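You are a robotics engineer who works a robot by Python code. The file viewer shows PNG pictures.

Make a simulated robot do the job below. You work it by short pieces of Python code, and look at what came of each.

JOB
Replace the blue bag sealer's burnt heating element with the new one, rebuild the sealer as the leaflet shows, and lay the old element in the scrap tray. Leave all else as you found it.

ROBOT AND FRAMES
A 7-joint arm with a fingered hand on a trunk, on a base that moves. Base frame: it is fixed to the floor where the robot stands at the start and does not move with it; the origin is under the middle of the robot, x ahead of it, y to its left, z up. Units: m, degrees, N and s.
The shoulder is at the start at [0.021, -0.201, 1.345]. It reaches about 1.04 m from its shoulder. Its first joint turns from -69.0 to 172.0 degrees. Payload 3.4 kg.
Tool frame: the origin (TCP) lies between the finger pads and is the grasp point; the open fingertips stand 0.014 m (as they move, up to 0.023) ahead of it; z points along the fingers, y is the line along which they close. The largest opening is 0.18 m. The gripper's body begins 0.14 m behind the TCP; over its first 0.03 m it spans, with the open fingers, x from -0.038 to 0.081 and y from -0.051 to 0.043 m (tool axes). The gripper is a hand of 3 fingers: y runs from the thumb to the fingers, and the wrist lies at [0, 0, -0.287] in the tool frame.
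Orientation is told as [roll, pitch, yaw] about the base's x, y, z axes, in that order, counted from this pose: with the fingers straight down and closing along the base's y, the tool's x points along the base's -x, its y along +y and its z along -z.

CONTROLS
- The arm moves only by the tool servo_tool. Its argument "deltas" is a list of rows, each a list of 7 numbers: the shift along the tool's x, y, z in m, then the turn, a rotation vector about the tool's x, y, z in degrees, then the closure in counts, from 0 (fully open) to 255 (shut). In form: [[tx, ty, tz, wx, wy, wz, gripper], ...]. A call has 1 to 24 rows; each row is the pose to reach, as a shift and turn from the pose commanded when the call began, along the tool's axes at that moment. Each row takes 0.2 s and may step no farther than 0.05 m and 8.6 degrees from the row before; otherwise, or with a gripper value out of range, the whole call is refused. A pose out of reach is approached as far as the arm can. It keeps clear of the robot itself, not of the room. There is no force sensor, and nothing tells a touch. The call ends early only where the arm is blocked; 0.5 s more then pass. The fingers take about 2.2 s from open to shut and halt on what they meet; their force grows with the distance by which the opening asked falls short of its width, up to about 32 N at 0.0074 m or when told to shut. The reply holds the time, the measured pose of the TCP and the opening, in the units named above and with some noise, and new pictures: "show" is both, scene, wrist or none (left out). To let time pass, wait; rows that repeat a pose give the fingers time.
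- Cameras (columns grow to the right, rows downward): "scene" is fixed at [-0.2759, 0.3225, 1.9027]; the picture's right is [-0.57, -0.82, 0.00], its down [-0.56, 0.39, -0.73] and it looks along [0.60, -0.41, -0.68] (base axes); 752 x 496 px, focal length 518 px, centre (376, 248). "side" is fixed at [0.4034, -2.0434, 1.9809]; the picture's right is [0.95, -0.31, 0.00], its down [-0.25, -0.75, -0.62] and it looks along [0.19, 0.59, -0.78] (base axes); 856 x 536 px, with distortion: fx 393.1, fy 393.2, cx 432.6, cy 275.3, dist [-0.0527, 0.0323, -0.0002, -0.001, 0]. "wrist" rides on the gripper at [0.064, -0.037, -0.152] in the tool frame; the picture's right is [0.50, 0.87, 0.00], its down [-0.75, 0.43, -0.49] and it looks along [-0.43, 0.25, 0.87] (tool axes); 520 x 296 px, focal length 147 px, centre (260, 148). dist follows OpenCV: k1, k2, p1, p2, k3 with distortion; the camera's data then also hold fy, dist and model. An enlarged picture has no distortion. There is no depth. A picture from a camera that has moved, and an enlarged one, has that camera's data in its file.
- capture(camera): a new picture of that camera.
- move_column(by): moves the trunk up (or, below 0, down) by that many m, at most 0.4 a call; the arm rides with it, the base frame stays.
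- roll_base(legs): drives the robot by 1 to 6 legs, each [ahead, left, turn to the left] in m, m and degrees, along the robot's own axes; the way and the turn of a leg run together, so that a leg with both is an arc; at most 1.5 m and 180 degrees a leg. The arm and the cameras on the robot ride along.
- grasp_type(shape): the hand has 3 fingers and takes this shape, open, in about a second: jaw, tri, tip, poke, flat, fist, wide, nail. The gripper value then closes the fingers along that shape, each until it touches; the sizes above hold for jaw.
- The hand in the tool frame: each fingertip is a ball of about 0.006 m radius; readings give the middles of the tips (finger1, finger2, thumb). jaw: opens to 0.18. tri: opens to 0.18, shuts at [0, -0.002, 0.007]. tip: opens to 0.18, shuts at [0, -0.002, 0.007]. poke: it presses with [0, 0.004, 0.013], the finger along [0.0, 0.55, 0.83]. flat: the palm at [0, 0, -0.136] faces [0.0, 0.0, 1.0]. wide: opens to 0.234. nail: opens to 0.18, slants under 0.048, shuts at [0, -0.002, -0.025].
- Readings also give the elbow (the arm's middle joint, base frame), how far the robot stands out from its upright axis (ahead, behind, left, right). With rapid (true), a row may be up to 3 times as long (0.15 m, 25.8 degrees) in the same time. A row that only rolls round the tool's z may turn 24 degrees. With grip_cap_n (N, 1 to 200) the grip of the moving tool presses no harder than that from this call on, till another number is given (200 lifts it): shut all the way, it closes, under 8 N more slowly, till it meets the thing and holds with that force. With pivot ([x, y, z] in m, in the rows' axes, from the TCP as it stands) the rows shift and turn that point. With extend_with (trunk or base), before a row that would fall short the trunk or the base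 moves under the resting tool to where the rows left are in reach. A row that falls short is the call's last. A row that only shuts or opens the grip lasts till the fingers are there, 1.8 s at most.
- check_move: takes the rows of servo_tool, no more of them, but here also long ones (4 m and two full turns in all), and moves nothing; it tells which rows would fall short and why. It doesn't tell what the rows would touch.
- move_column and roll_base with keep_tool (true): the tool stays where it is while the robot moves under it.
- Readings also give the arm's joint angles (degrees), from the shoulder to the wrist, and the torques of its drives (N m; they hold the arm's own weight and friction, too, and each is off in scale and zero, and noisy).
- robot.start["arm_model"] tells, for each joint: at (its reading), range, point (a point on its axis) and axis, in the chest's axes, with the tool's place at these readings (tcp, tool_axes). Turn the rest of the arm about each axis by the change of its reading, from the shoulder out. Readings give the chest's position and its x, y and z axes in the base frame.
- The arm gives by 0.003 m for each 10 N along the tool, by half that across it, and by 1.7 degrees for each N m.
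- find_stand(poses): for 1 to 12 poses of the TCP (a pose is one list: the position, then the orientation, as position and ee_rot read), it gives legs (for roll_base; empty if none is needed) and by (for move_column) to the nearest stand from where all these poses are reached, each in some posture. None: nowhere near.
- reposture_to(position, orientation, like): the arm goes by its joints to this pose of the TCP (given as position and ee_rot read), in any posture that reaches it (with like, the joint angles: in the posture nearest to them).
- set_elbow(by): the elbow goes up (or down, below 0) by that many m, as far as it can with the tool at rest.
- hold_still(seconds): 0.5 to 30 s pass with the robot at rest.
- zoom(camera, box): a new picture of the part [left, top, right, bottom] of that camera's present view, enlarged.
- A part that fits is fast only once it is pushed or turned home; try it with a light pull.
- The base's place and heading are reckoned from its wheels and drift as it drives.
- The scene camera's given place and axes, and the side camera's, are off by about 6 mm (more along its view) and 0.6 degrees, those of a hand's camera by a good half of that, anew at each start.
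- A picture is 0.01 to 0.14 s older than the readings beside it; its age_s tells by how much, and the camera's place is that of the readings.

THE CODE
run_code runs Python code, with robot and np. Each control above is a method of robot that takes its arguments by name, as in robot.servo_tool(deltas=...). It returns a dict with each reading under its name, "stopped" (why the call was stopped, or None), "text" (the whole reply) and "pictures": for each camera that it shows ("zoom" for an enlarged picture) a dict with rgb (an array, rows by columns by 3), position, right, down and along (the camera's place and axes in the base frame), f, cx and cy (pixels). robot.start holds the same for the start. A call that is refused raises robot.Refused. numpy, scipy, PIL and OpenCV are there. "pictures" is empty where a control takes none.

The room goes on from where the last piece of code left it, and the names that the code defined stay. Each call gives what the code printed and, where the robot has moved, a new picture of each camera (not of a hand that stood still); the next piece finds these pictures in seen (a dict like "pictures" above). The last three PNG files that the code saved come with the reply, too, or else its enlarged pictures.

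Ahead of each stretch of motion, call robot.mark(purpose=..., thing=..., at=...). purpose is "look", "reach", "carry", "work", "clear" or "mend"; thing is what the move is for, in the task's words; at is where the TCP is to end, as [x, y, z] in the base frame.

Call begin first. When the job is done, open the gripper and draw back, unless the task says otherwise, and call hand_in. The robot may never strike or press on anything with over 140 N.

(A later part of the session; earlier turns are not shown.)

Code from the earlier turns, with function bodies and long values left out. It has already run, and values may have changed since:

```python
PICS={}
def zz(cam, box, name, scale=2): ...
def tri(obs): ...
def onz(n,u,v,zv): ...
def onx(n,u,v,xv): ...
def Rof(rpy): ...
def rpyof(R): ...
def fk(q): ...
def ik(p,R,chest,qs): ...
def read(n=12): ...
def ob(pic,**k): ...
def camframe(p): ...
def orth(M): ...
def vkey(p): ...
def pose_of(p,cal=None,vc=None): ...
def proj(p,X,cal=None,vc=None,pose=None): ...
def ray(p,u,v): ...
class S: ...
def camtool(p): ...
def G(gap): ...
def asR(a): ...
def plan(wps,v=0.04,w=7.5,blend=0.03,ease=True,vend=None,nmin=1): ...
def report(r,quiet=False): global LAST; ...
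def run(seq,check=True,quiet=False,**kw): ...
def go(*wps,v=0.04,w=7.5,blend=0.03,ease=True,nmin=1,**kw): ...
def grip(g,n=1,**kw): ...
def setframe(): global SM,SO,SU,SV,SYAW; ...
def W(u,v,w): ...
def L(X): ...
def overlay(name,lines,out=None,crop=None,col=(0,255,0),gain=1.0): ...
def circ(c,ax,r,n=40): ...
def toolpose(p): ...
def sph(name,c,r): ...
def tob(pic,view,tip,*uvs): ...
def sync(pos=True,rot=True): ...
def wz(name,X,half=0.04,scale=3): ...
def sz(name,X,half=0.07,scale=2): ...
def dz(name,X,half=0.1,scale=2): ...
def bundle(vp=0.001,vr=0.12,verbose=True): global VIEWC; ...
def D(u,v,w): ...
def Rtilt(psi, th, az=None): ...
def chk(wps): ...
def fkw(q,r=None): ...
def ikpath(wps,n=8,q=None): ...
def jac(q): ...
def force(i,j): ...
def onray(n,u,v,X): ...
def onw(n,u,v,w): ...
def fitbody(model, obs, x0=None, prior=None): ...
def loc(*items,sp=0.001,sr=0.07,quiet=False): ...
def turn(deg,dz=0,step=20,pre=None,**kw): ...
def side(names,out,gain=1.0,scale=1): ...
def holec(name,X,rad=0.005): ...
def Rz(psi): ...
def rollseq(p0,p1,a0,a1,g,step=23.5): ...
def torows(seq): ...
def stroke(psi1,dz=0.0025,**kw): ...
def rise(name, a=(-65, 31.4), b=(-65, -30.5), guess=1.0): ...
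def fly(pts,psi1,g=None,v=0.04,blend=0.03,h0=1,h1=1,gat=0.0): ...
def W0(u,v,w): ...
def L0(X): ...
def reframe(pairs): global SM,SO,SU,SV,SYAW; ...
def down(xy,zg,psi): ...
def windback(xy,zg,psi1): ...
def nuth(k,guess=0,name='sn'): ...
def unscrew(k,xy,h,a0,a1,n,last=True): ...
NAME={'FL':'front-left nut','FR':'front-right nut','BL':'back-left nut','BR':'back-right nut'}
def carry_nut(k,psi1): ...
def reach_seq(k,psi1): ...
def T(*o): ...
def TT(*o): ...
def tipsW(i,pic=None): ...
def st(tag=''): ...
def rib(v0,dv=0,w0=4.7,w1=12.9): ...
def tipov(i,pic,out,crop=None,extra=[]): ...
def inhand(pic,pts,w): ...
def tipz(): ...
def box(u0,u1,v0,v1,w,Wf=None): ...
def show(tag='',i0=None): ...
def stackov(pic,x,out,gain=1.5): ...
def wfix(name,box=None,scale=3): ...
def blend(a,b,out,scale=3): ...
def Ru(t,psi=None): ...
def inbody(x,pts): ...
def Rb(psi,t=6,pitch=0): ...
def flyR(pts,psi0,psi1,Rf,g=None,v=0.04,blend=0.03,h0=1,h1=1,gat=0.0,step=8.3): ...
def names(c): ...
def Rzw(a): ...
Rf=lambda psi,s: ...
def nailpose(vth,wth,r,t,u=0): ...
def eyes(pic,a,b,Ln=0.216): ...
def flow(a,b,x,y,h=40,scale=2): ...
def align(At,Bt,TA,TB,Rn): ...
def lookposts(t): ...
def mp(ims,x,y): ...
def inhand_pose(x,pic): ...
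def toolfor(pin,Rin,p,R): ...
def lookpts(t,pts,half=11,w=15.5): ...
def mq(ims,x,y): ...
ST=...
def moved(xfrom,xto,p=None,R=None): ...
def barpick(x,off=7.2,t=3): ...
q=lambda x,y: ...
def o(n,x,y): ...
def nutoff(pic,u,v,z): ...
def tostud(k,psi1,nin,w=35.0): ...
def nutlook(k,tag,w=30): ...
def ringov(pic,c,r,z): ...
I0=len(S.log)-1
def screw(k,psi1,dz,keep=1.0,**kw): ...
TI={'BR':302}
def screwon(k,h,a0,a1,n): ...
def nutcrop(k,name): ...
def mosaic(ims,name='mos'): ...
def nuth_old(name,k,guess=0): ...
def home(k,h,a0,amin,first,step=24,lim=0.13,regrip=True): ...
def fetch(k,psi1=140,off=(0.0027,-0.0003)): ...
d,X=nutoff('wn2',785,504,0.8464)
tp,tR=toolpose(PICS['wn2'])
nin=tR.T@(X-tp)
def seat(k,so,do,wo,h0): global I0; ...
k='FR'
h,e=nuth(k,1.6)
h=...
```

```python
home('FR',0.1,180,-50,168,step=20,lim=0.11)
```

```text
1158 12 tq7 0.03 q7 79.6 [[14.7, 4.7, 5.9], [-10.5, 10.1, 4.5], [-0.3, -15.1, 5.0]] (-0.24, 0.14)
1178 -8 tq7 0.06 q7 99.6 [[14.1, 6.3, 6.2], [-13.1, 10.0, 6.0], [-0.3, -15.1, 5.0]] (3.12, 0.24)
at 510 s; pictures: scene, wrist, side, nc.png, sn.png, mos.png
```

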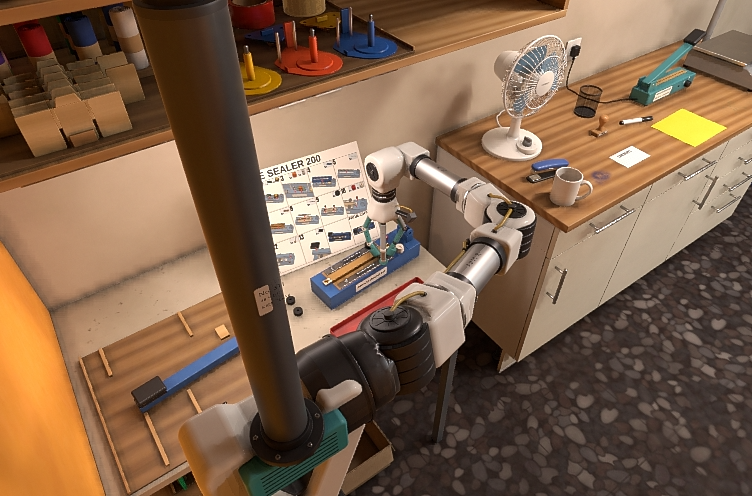

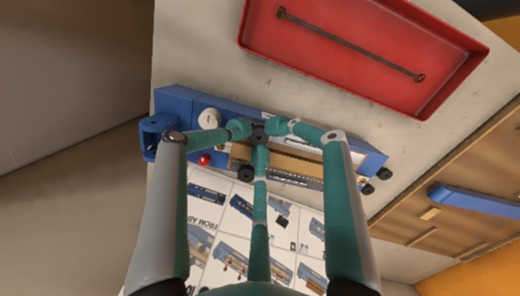

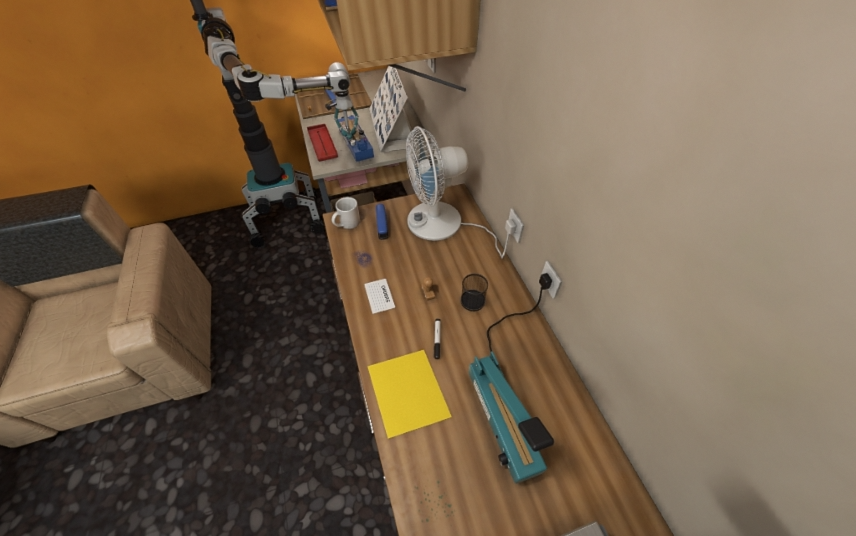

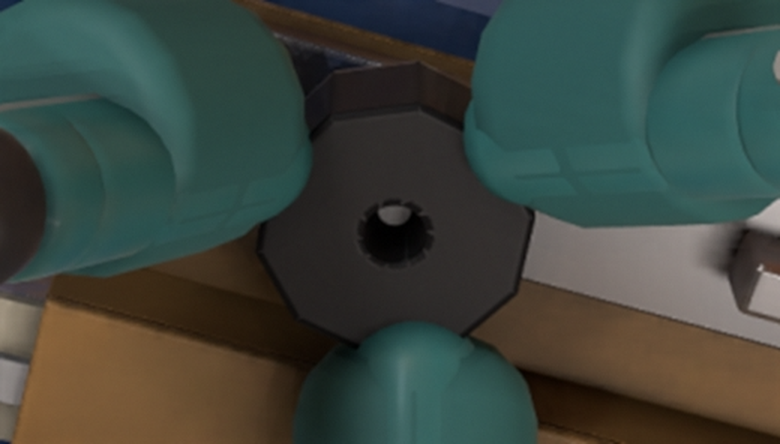

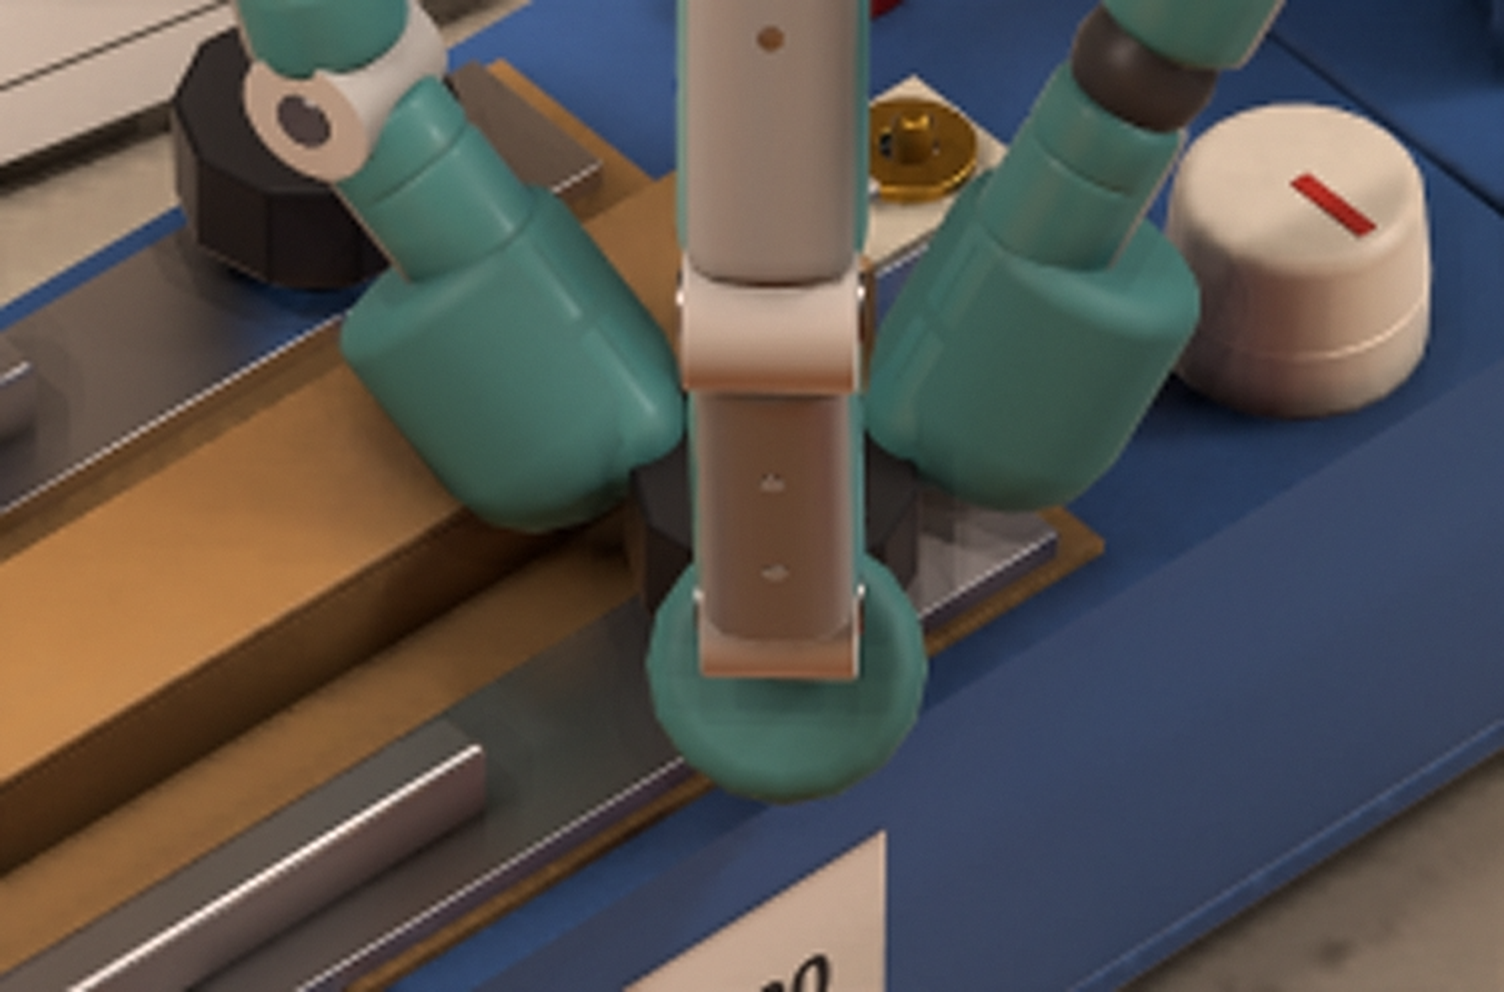

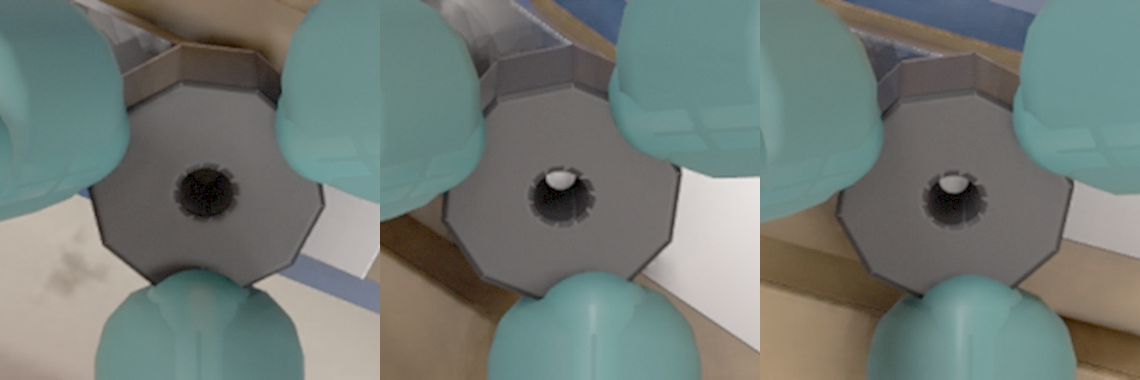

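```python
ZP=0.8503
fetch('FL',140,off=(0.0024,-0.0002))
```

```text
26
t 516.2 stop None | cmd [ 0.5648 -0.0074  0.8503] [  0.   0. 140.] | read-cmd [-1.   2.6 -1.2] cam-cmd [-2.2 -1.6 -1.4] [-0.02  0.39  0.2 ]
  gap 0.0233 tips [[13.2, 8.5, 6.5], [-12.2, 7.7, 5.6], [-0.1, -16.2, 5.6]] q [73.7, 55.2, -83.8, 94.3, -100.9, 82.7, -10.8] tq [18.63, 4.21, 9.29, 2.42, 0.98, 0.08, -0.08]
at 516 s; pictures: scene, wrist, side, wn2.png
```

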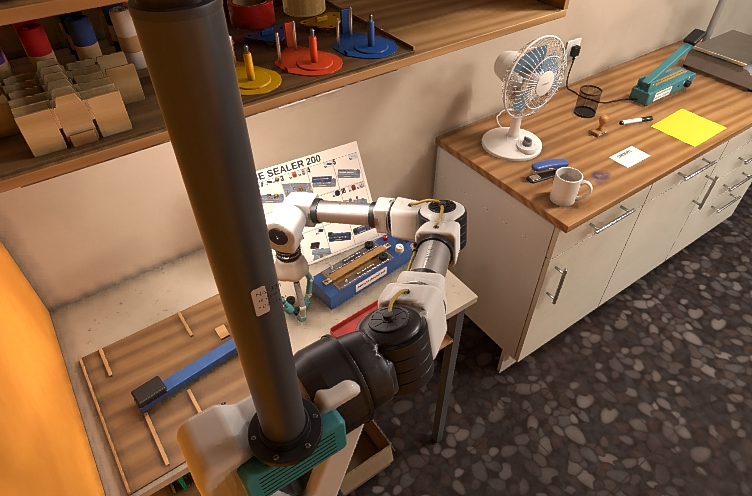

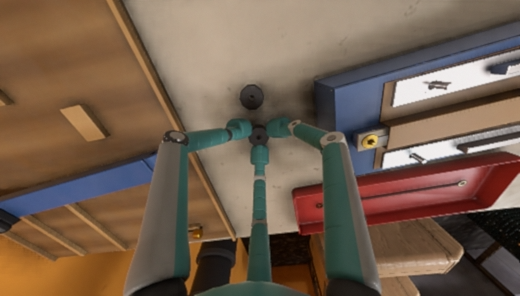

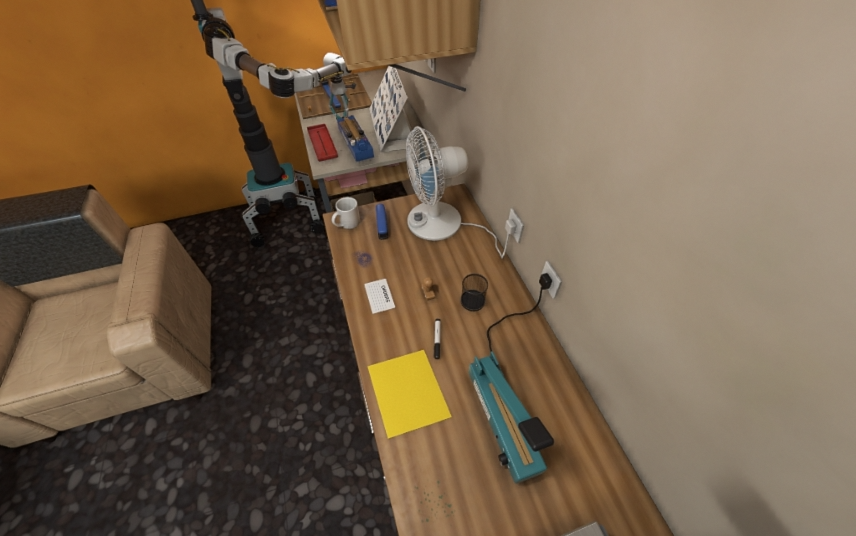

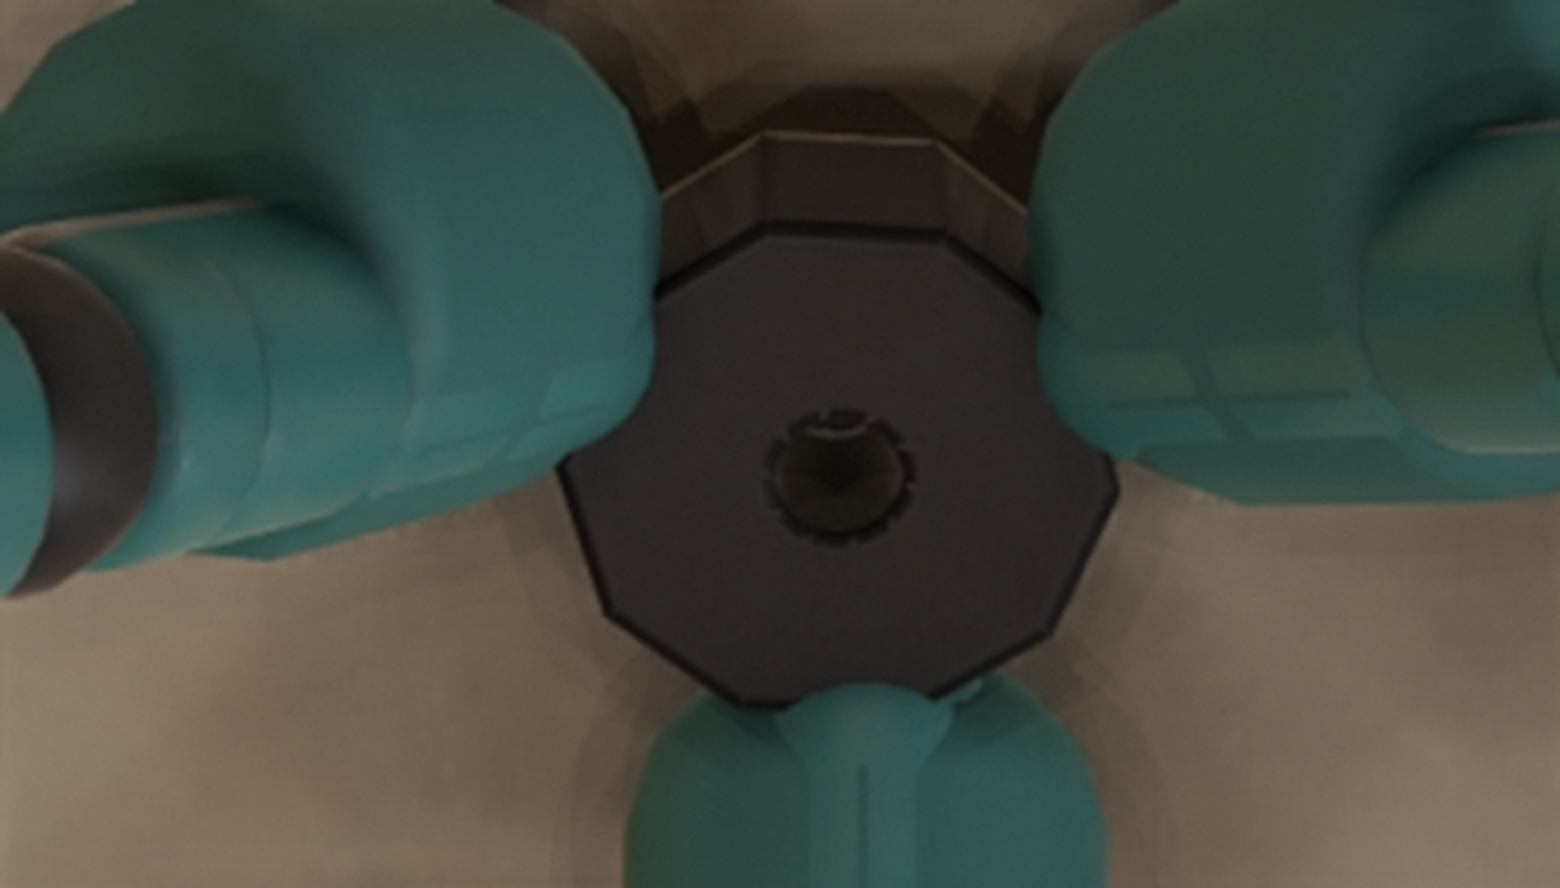

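```python
d,X=nutoff('wn2',840,477,0.8464);tp,tR=toolpose(PICS['wn2']);nin=tR.T@(X-tp);print('in hand',nin*1000)
nin[1]-=0.0008
tostud('FL',277,nin,w=33.5);nutlook('FL','n3')
```

```text
in hand [ 0.8494 -0.2628  2.4937]
20
t 520.6 stop None | cmd [ 0.5429 -0.1479  0.9228] [  0.   0. -83.] | read-cmd [0.4 1.4 0.4] cam-cmd [ 0.1 -0.5 -0.2] [-0.    0.15  0.34]
  gap 0.0241 tips [[13.1, 7.3, 5.8], [-12.4, 6.6, 6.0], [0.0, -16.7, 6.0]] q [79.3, 71.5, -82.0, 94.1, -94.3, 86.9, -164.8] tq [14.52, 3.53, 9.69, 1.3, 0.95, 0.02, -0.1]
at 521 s; pictures: scene, wrist, side, wn3.png, sn3.png, dn3.png
```

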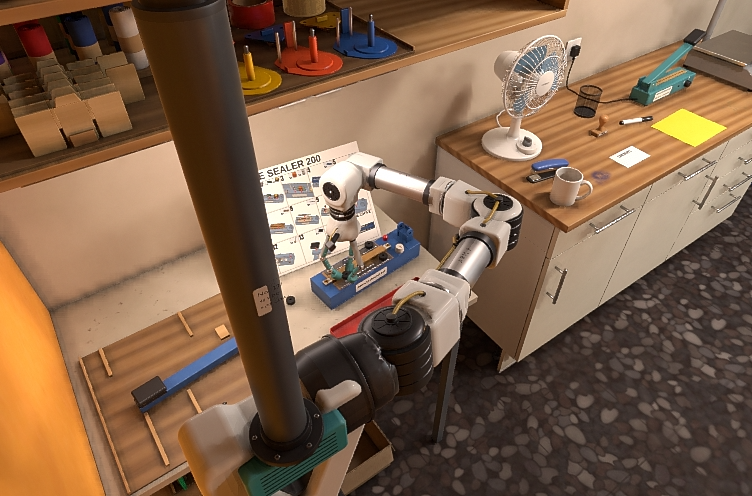

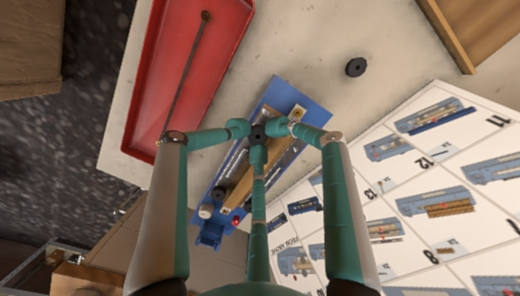

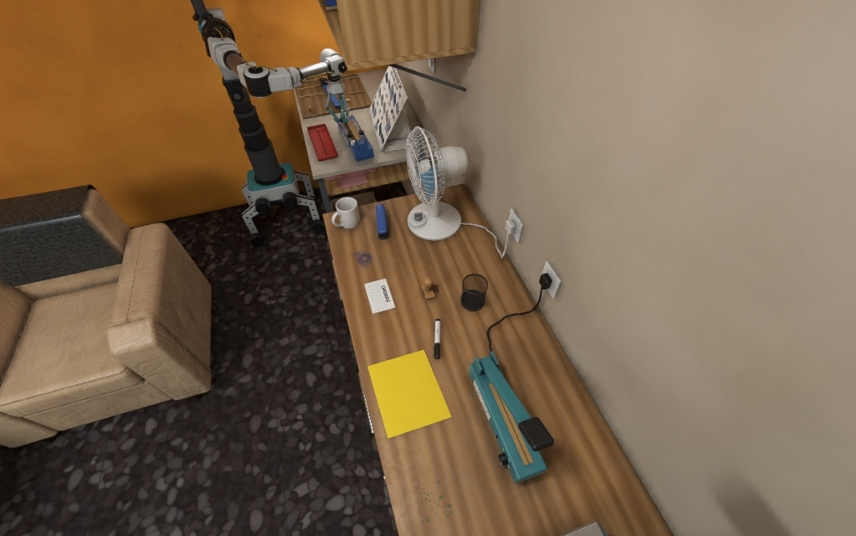

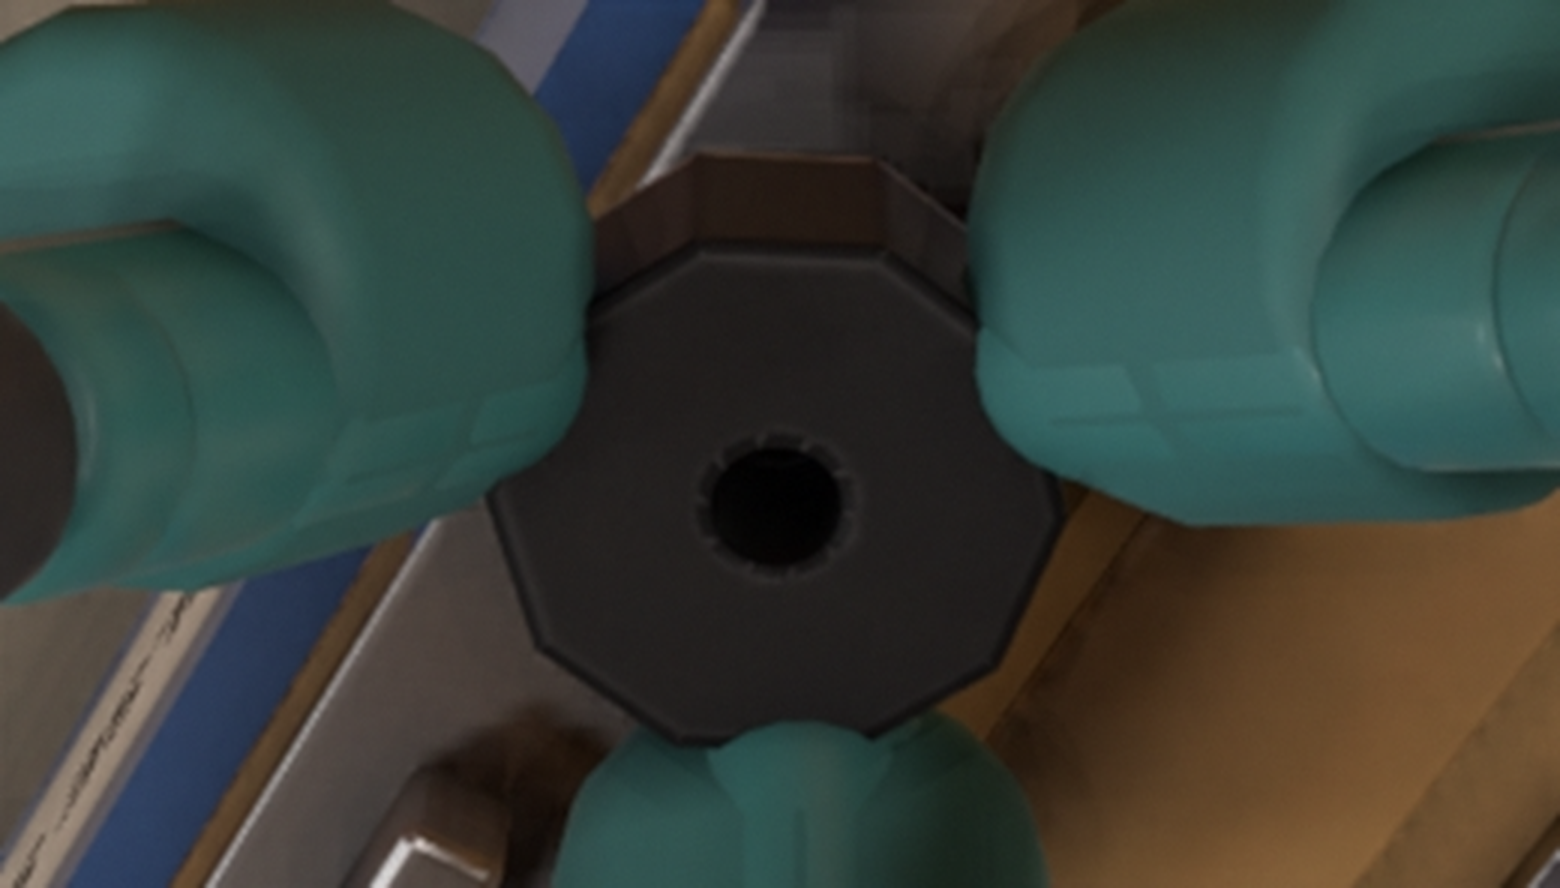

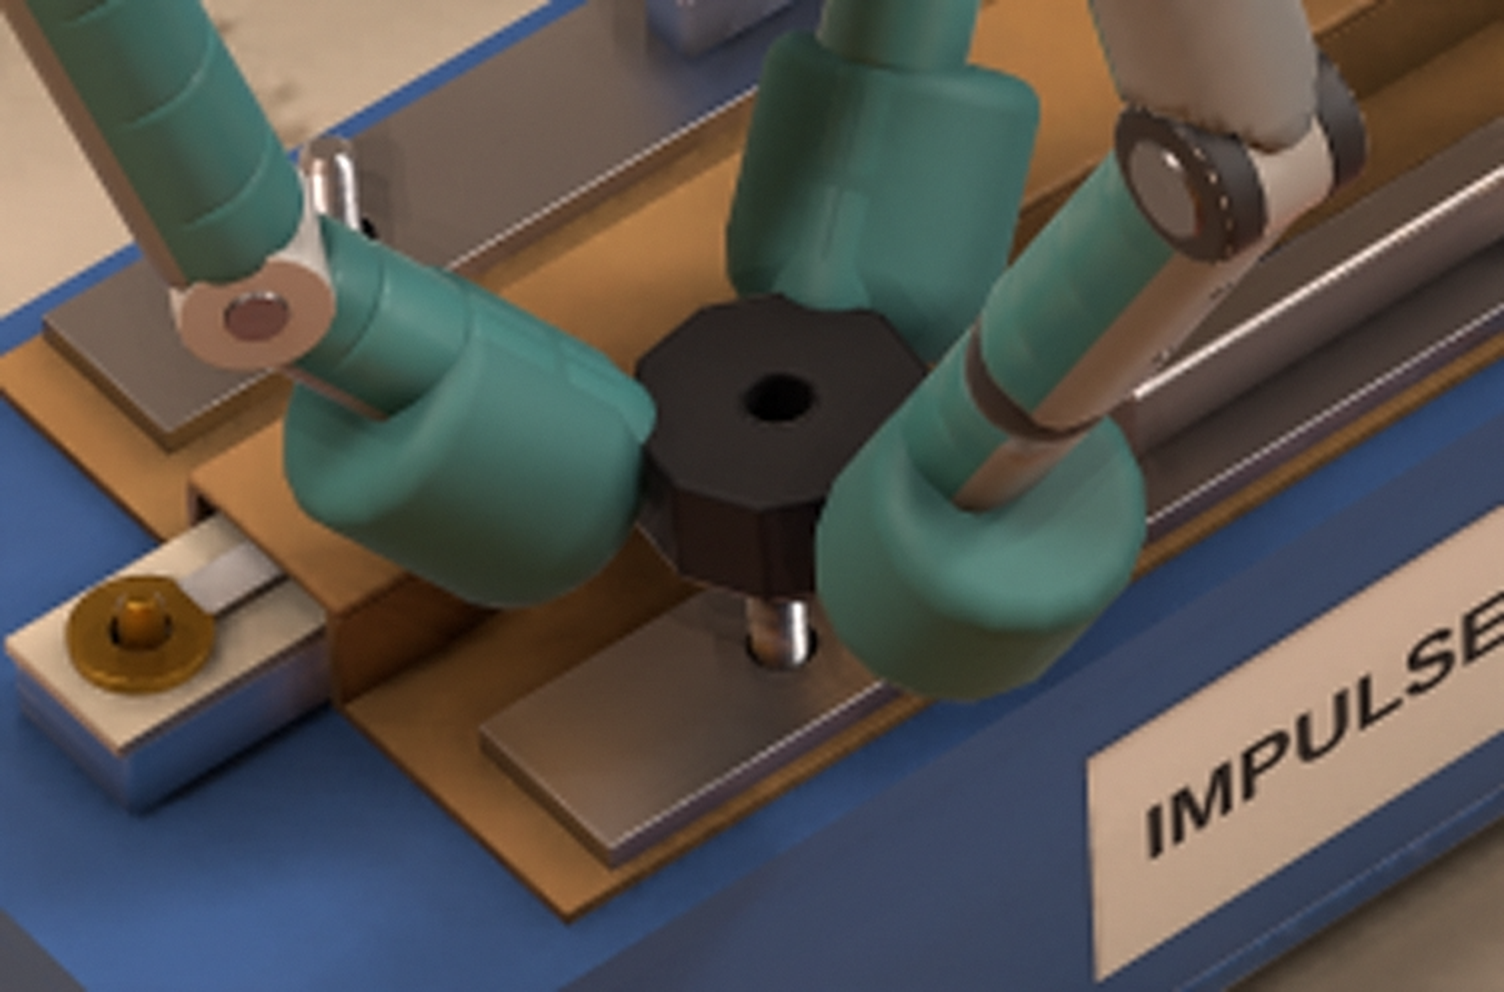

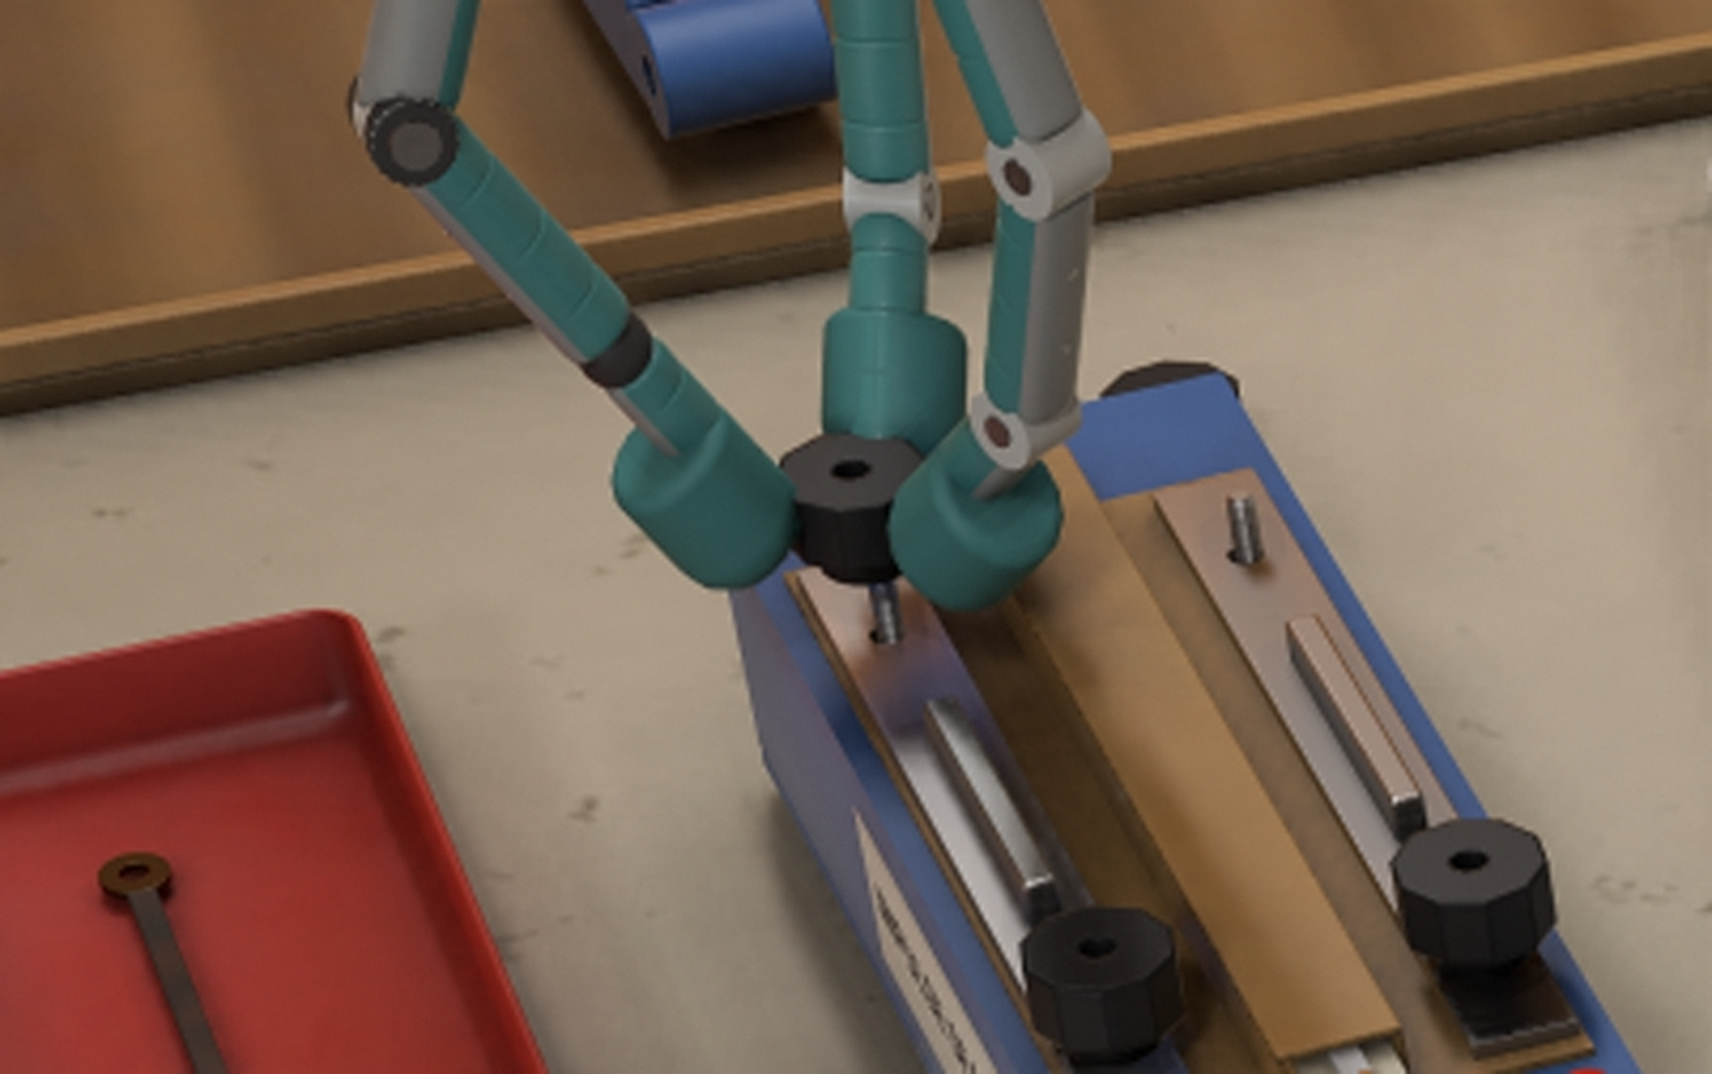

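```python
k='FL'
if seat(k,(779,397),(850,469),(776,506),-0.1):
    hs,e=nuth(k,2.3)
    if 1.9<hs<2.7:
        robot.mark(purpose='work',thing=NAME[k],at=[float(ST[k][0]),float(ST[k][1]),0.9095])
        screw(k,-54,-0.0006,0.85,quiet=True);TI[k]=331;show();h,e=nuth(k,hs-0.7);print(h,e)
        if 0.45<hs-h<1.0: h=screwon(k,h,277,-54,2)
```

```text
bore [-64.71 -32.59  35.1 ] [-64.76 -32.16  35.03] [0.0001 0.0001] shift [-0.36  1.7   0.  ]
 t 522.1 cmd [-64.6 -28.1  29.7] read [-64.8 -26.7  28.7] cam [-63.5 -28.   28.8] [[11.6, 4.9, 6.8], [-11.6, 5.5, 6.0], [0.3, -15.5, 5.7]] [-0.1 -1.9 -0.3] 0.0231
h (5.84, 0.35)
 t 523.0 cmd [-64.6 -28.1  25.5] read [-65.9 -27.2  25.6] cam [-65.1 -26.4  24.9] [[11.6, 4.9, 6.8], [-11.6, 5.5, 6.0], [0.3, -15.5, 5.7]] [-0.3 -3.5 -0.6] 0.023
h (2.22, 0.03)
 t 526.6 cmd [-65.9 -28.6  24.9] read [-67.6 -28.2  24.4] cam [-65.  -27.9  24.4] [[11.6, 4.9, 6.8], [-12.1, 5.1, 6.4], [0.3, -15.5, 5.7]] [ 1.9 -3.5  0.5] 0.0222
1.54 0.03
FL 662 h 0.78 0.02 [ 0.5  1.1 -0.9] 0.0269 q7 166.2 tq7 -0.05 -0.05 [[13.0, 8.1, 4.2], [-13.6, 7.4, 6.2], [0.8, -14.9, 4.9]]
FL 993 h 0.04 0.02 [-2.7 -1.   0.6] 0.0266 q7 166.2 tq7 -0.07 -0.03 [[14.3, 7.6, 6.3], [-13.7, 8.0, 6.2], [0.8, -14.9, 4.9]]
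at 542 s; pictures: scene, wrist, side, sn.png
```

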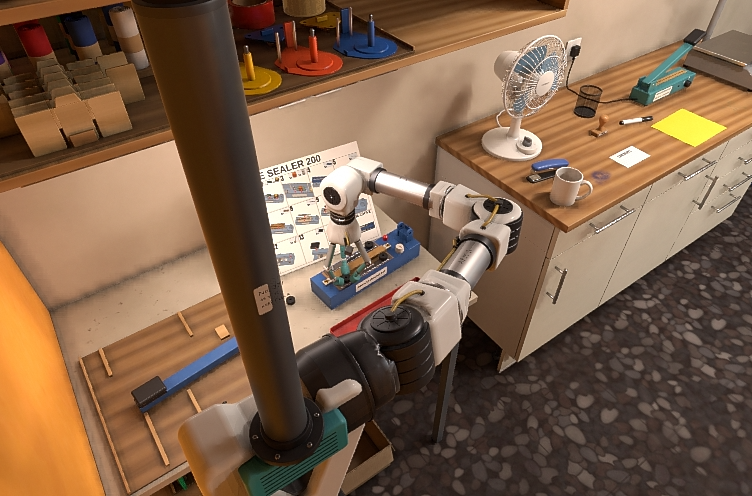

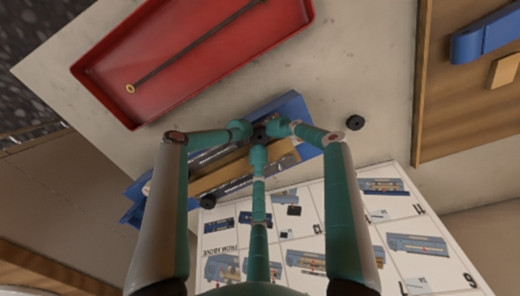

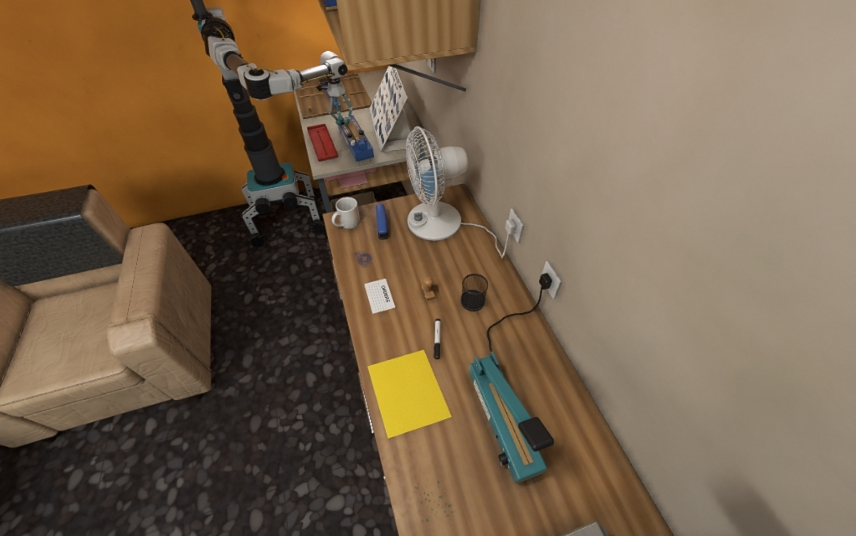

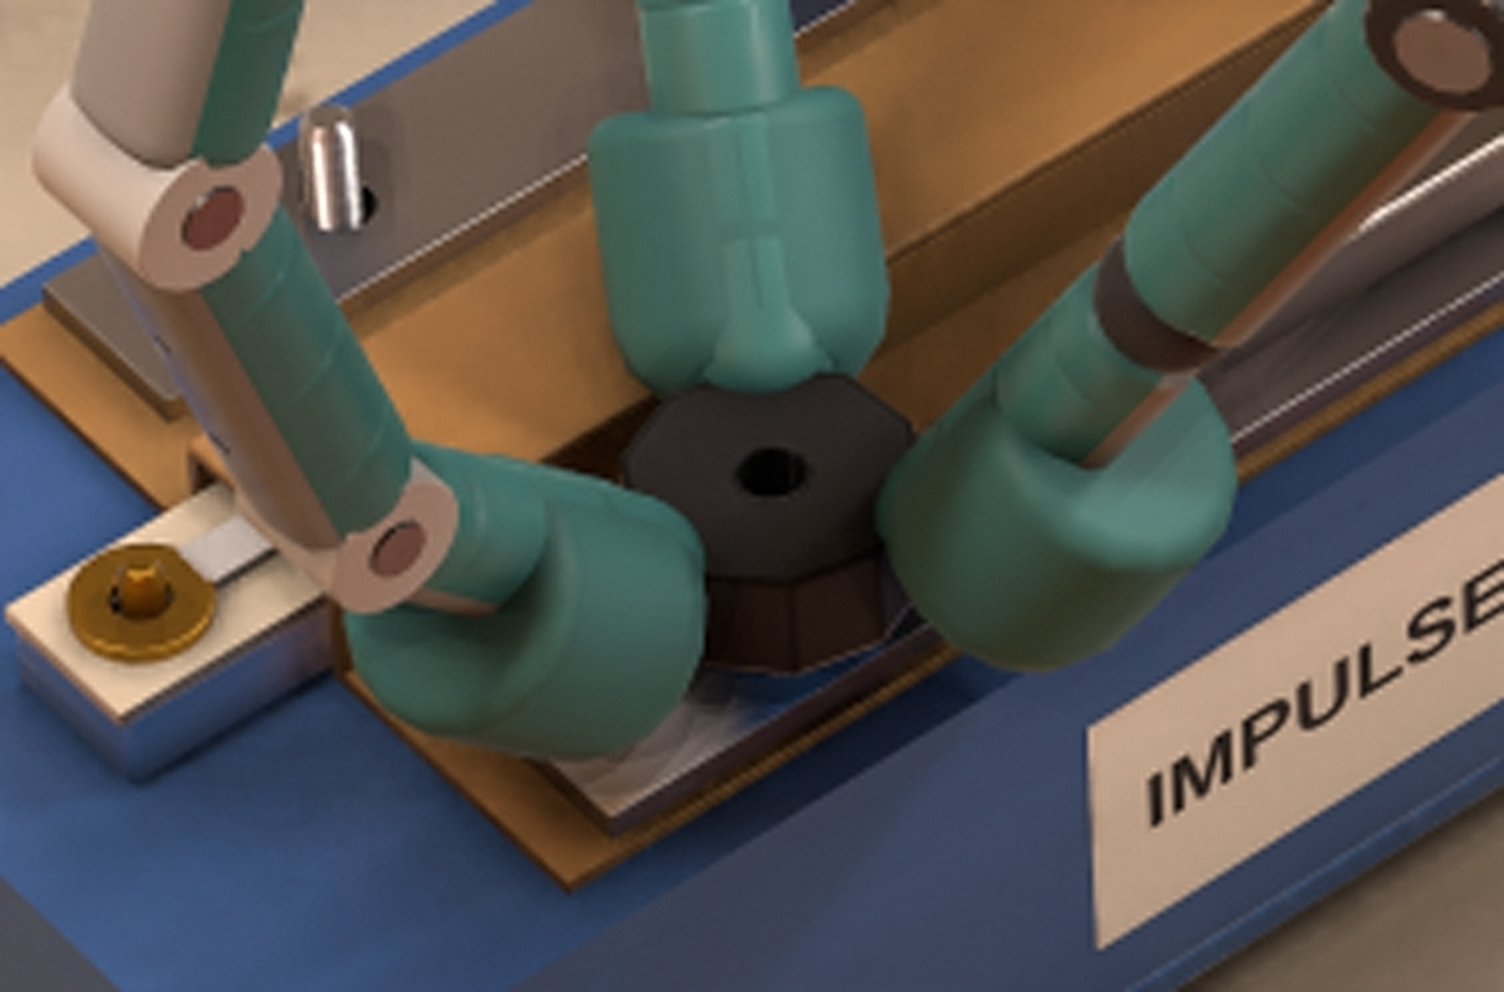

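```python
home('FL',0.1,250,20,170,step=20,lim=0.11)
```

```text
1163 80 tq7 -0.01 q7 32.7 [[13.7, 7.3, 5.8], [-13.2, 7.6, 5.9], [0.8, -14.9, 4.9]] (-0.32, 0.02)
1183 60 tq7 0.04 q7 52.3 [[13.7, 7.3, 5.8], [-13.2, 7.6, 5.9], [0.8, -14.9, 4.9]] (-0.36, 0.12)
1203 40 tq7 0.16 q7 72.5 [[13.7, 7.3, 5.8], [-13.2, 7.6, 5.9], [0.8, -14.9, 4.9]] (-0.4, 0.06)
at 551 s; pictures: scene, wrist, side, nc.png, sn.png, mos.png
```

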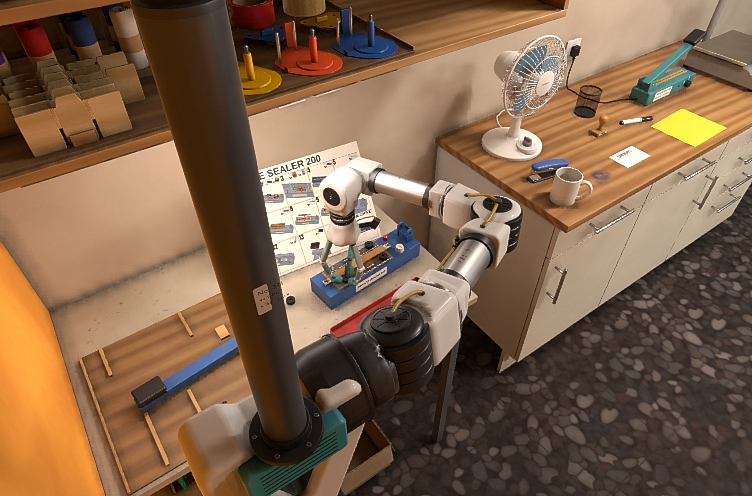

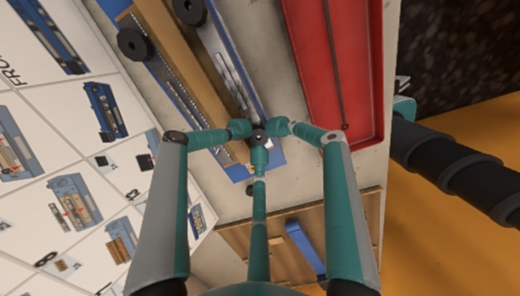

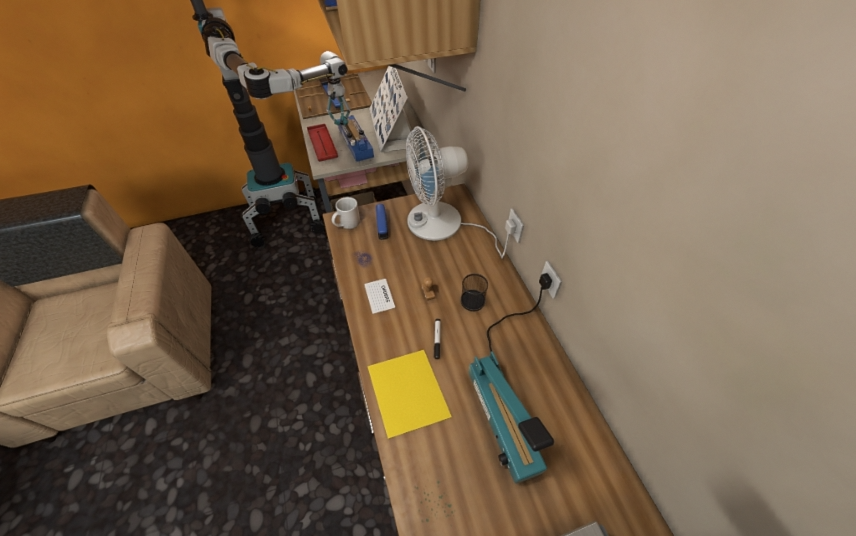

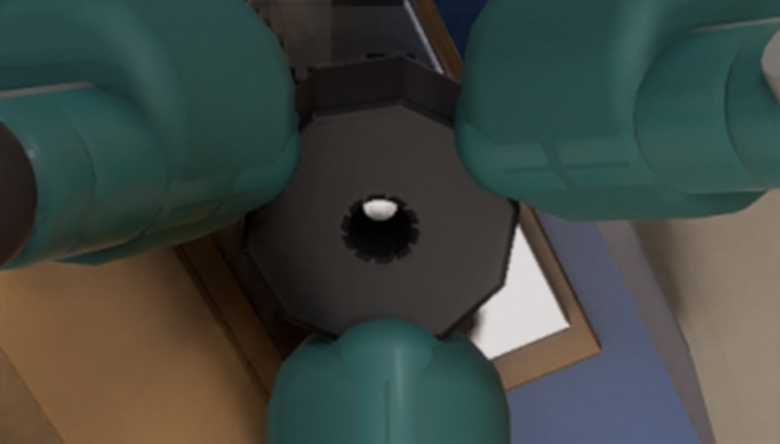

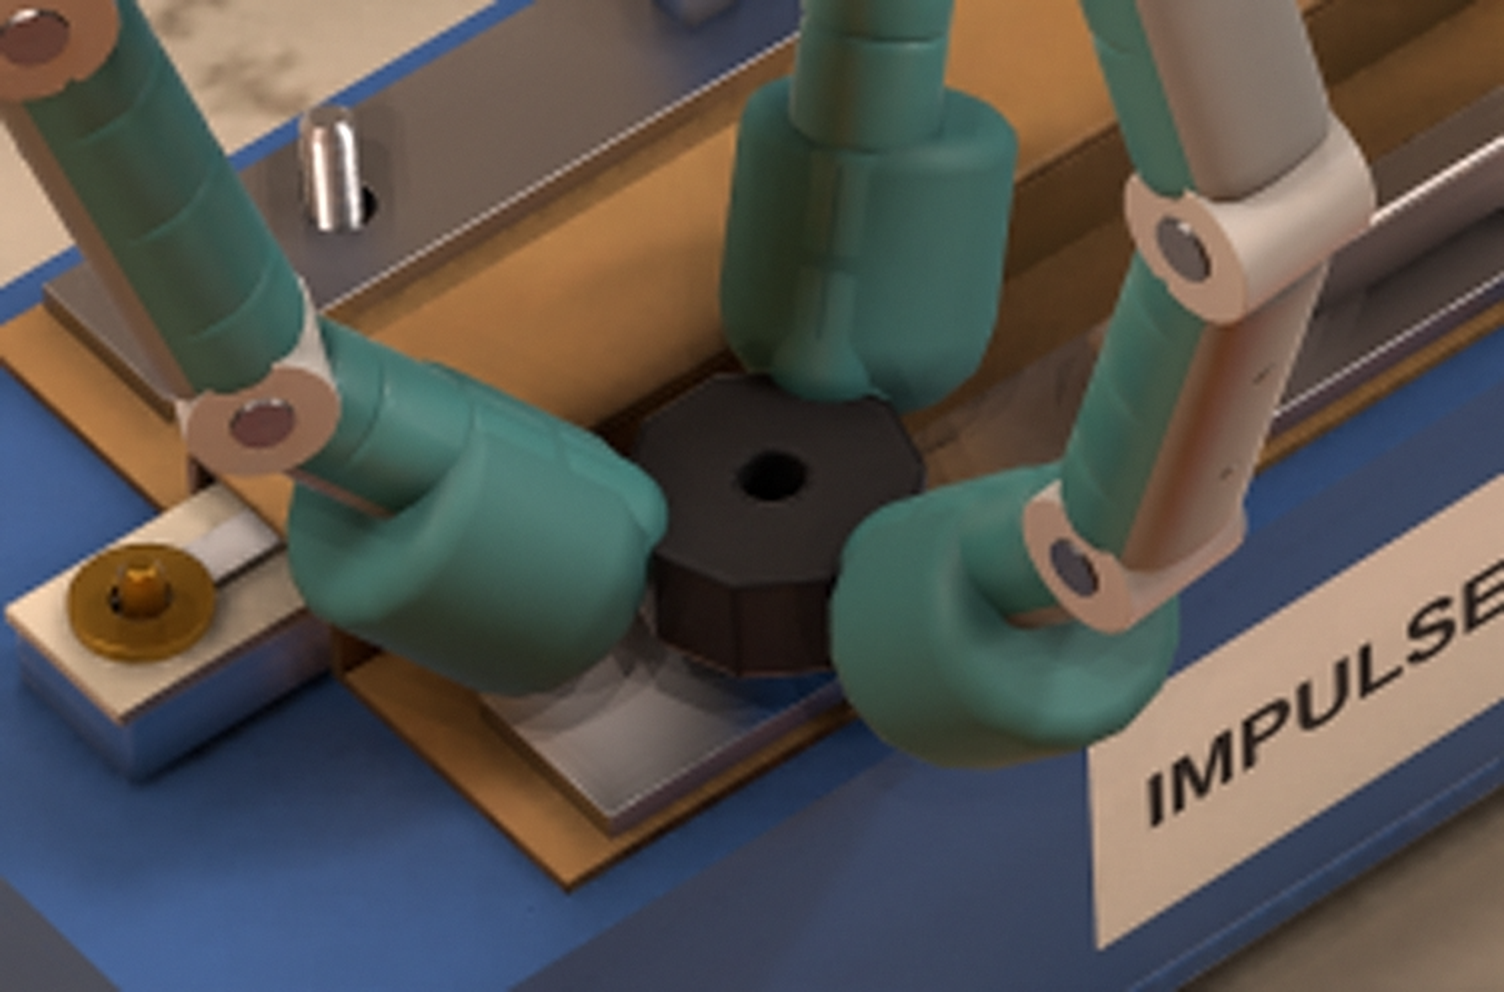

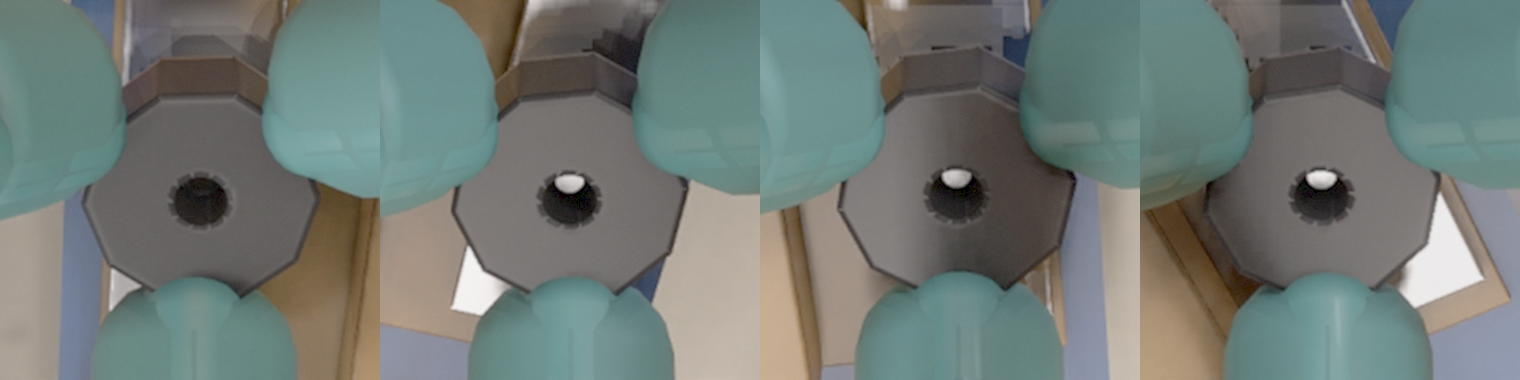

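```python
fetch('BL',150,off=(0.0024,-0.0002))
```

```text
22
t 556.4 stop None | cmd [ 0.6101 -0.0092  0.8503] [  0.   0. 150.] | read-cmd [-1.2  0.8  1.1] cam-cmd [-0.4  0.7 -0.2] [-0.18  0.32 -0.01]
  gap 0.0261 tips [[13.7, 7.3, 5.8], [-13.2, 7.6, 5.9], [0.4, -16.5, 4.5]] q [75.0, 50.3, -83.8, 84.6, -100.2, 82.9, -25.5] tq [20.41, 3.92, 9.31, 2.21, 0.96, 0.05, -0.05]
at 556 s; pictures: scene, wrist, side, wn2.png
```

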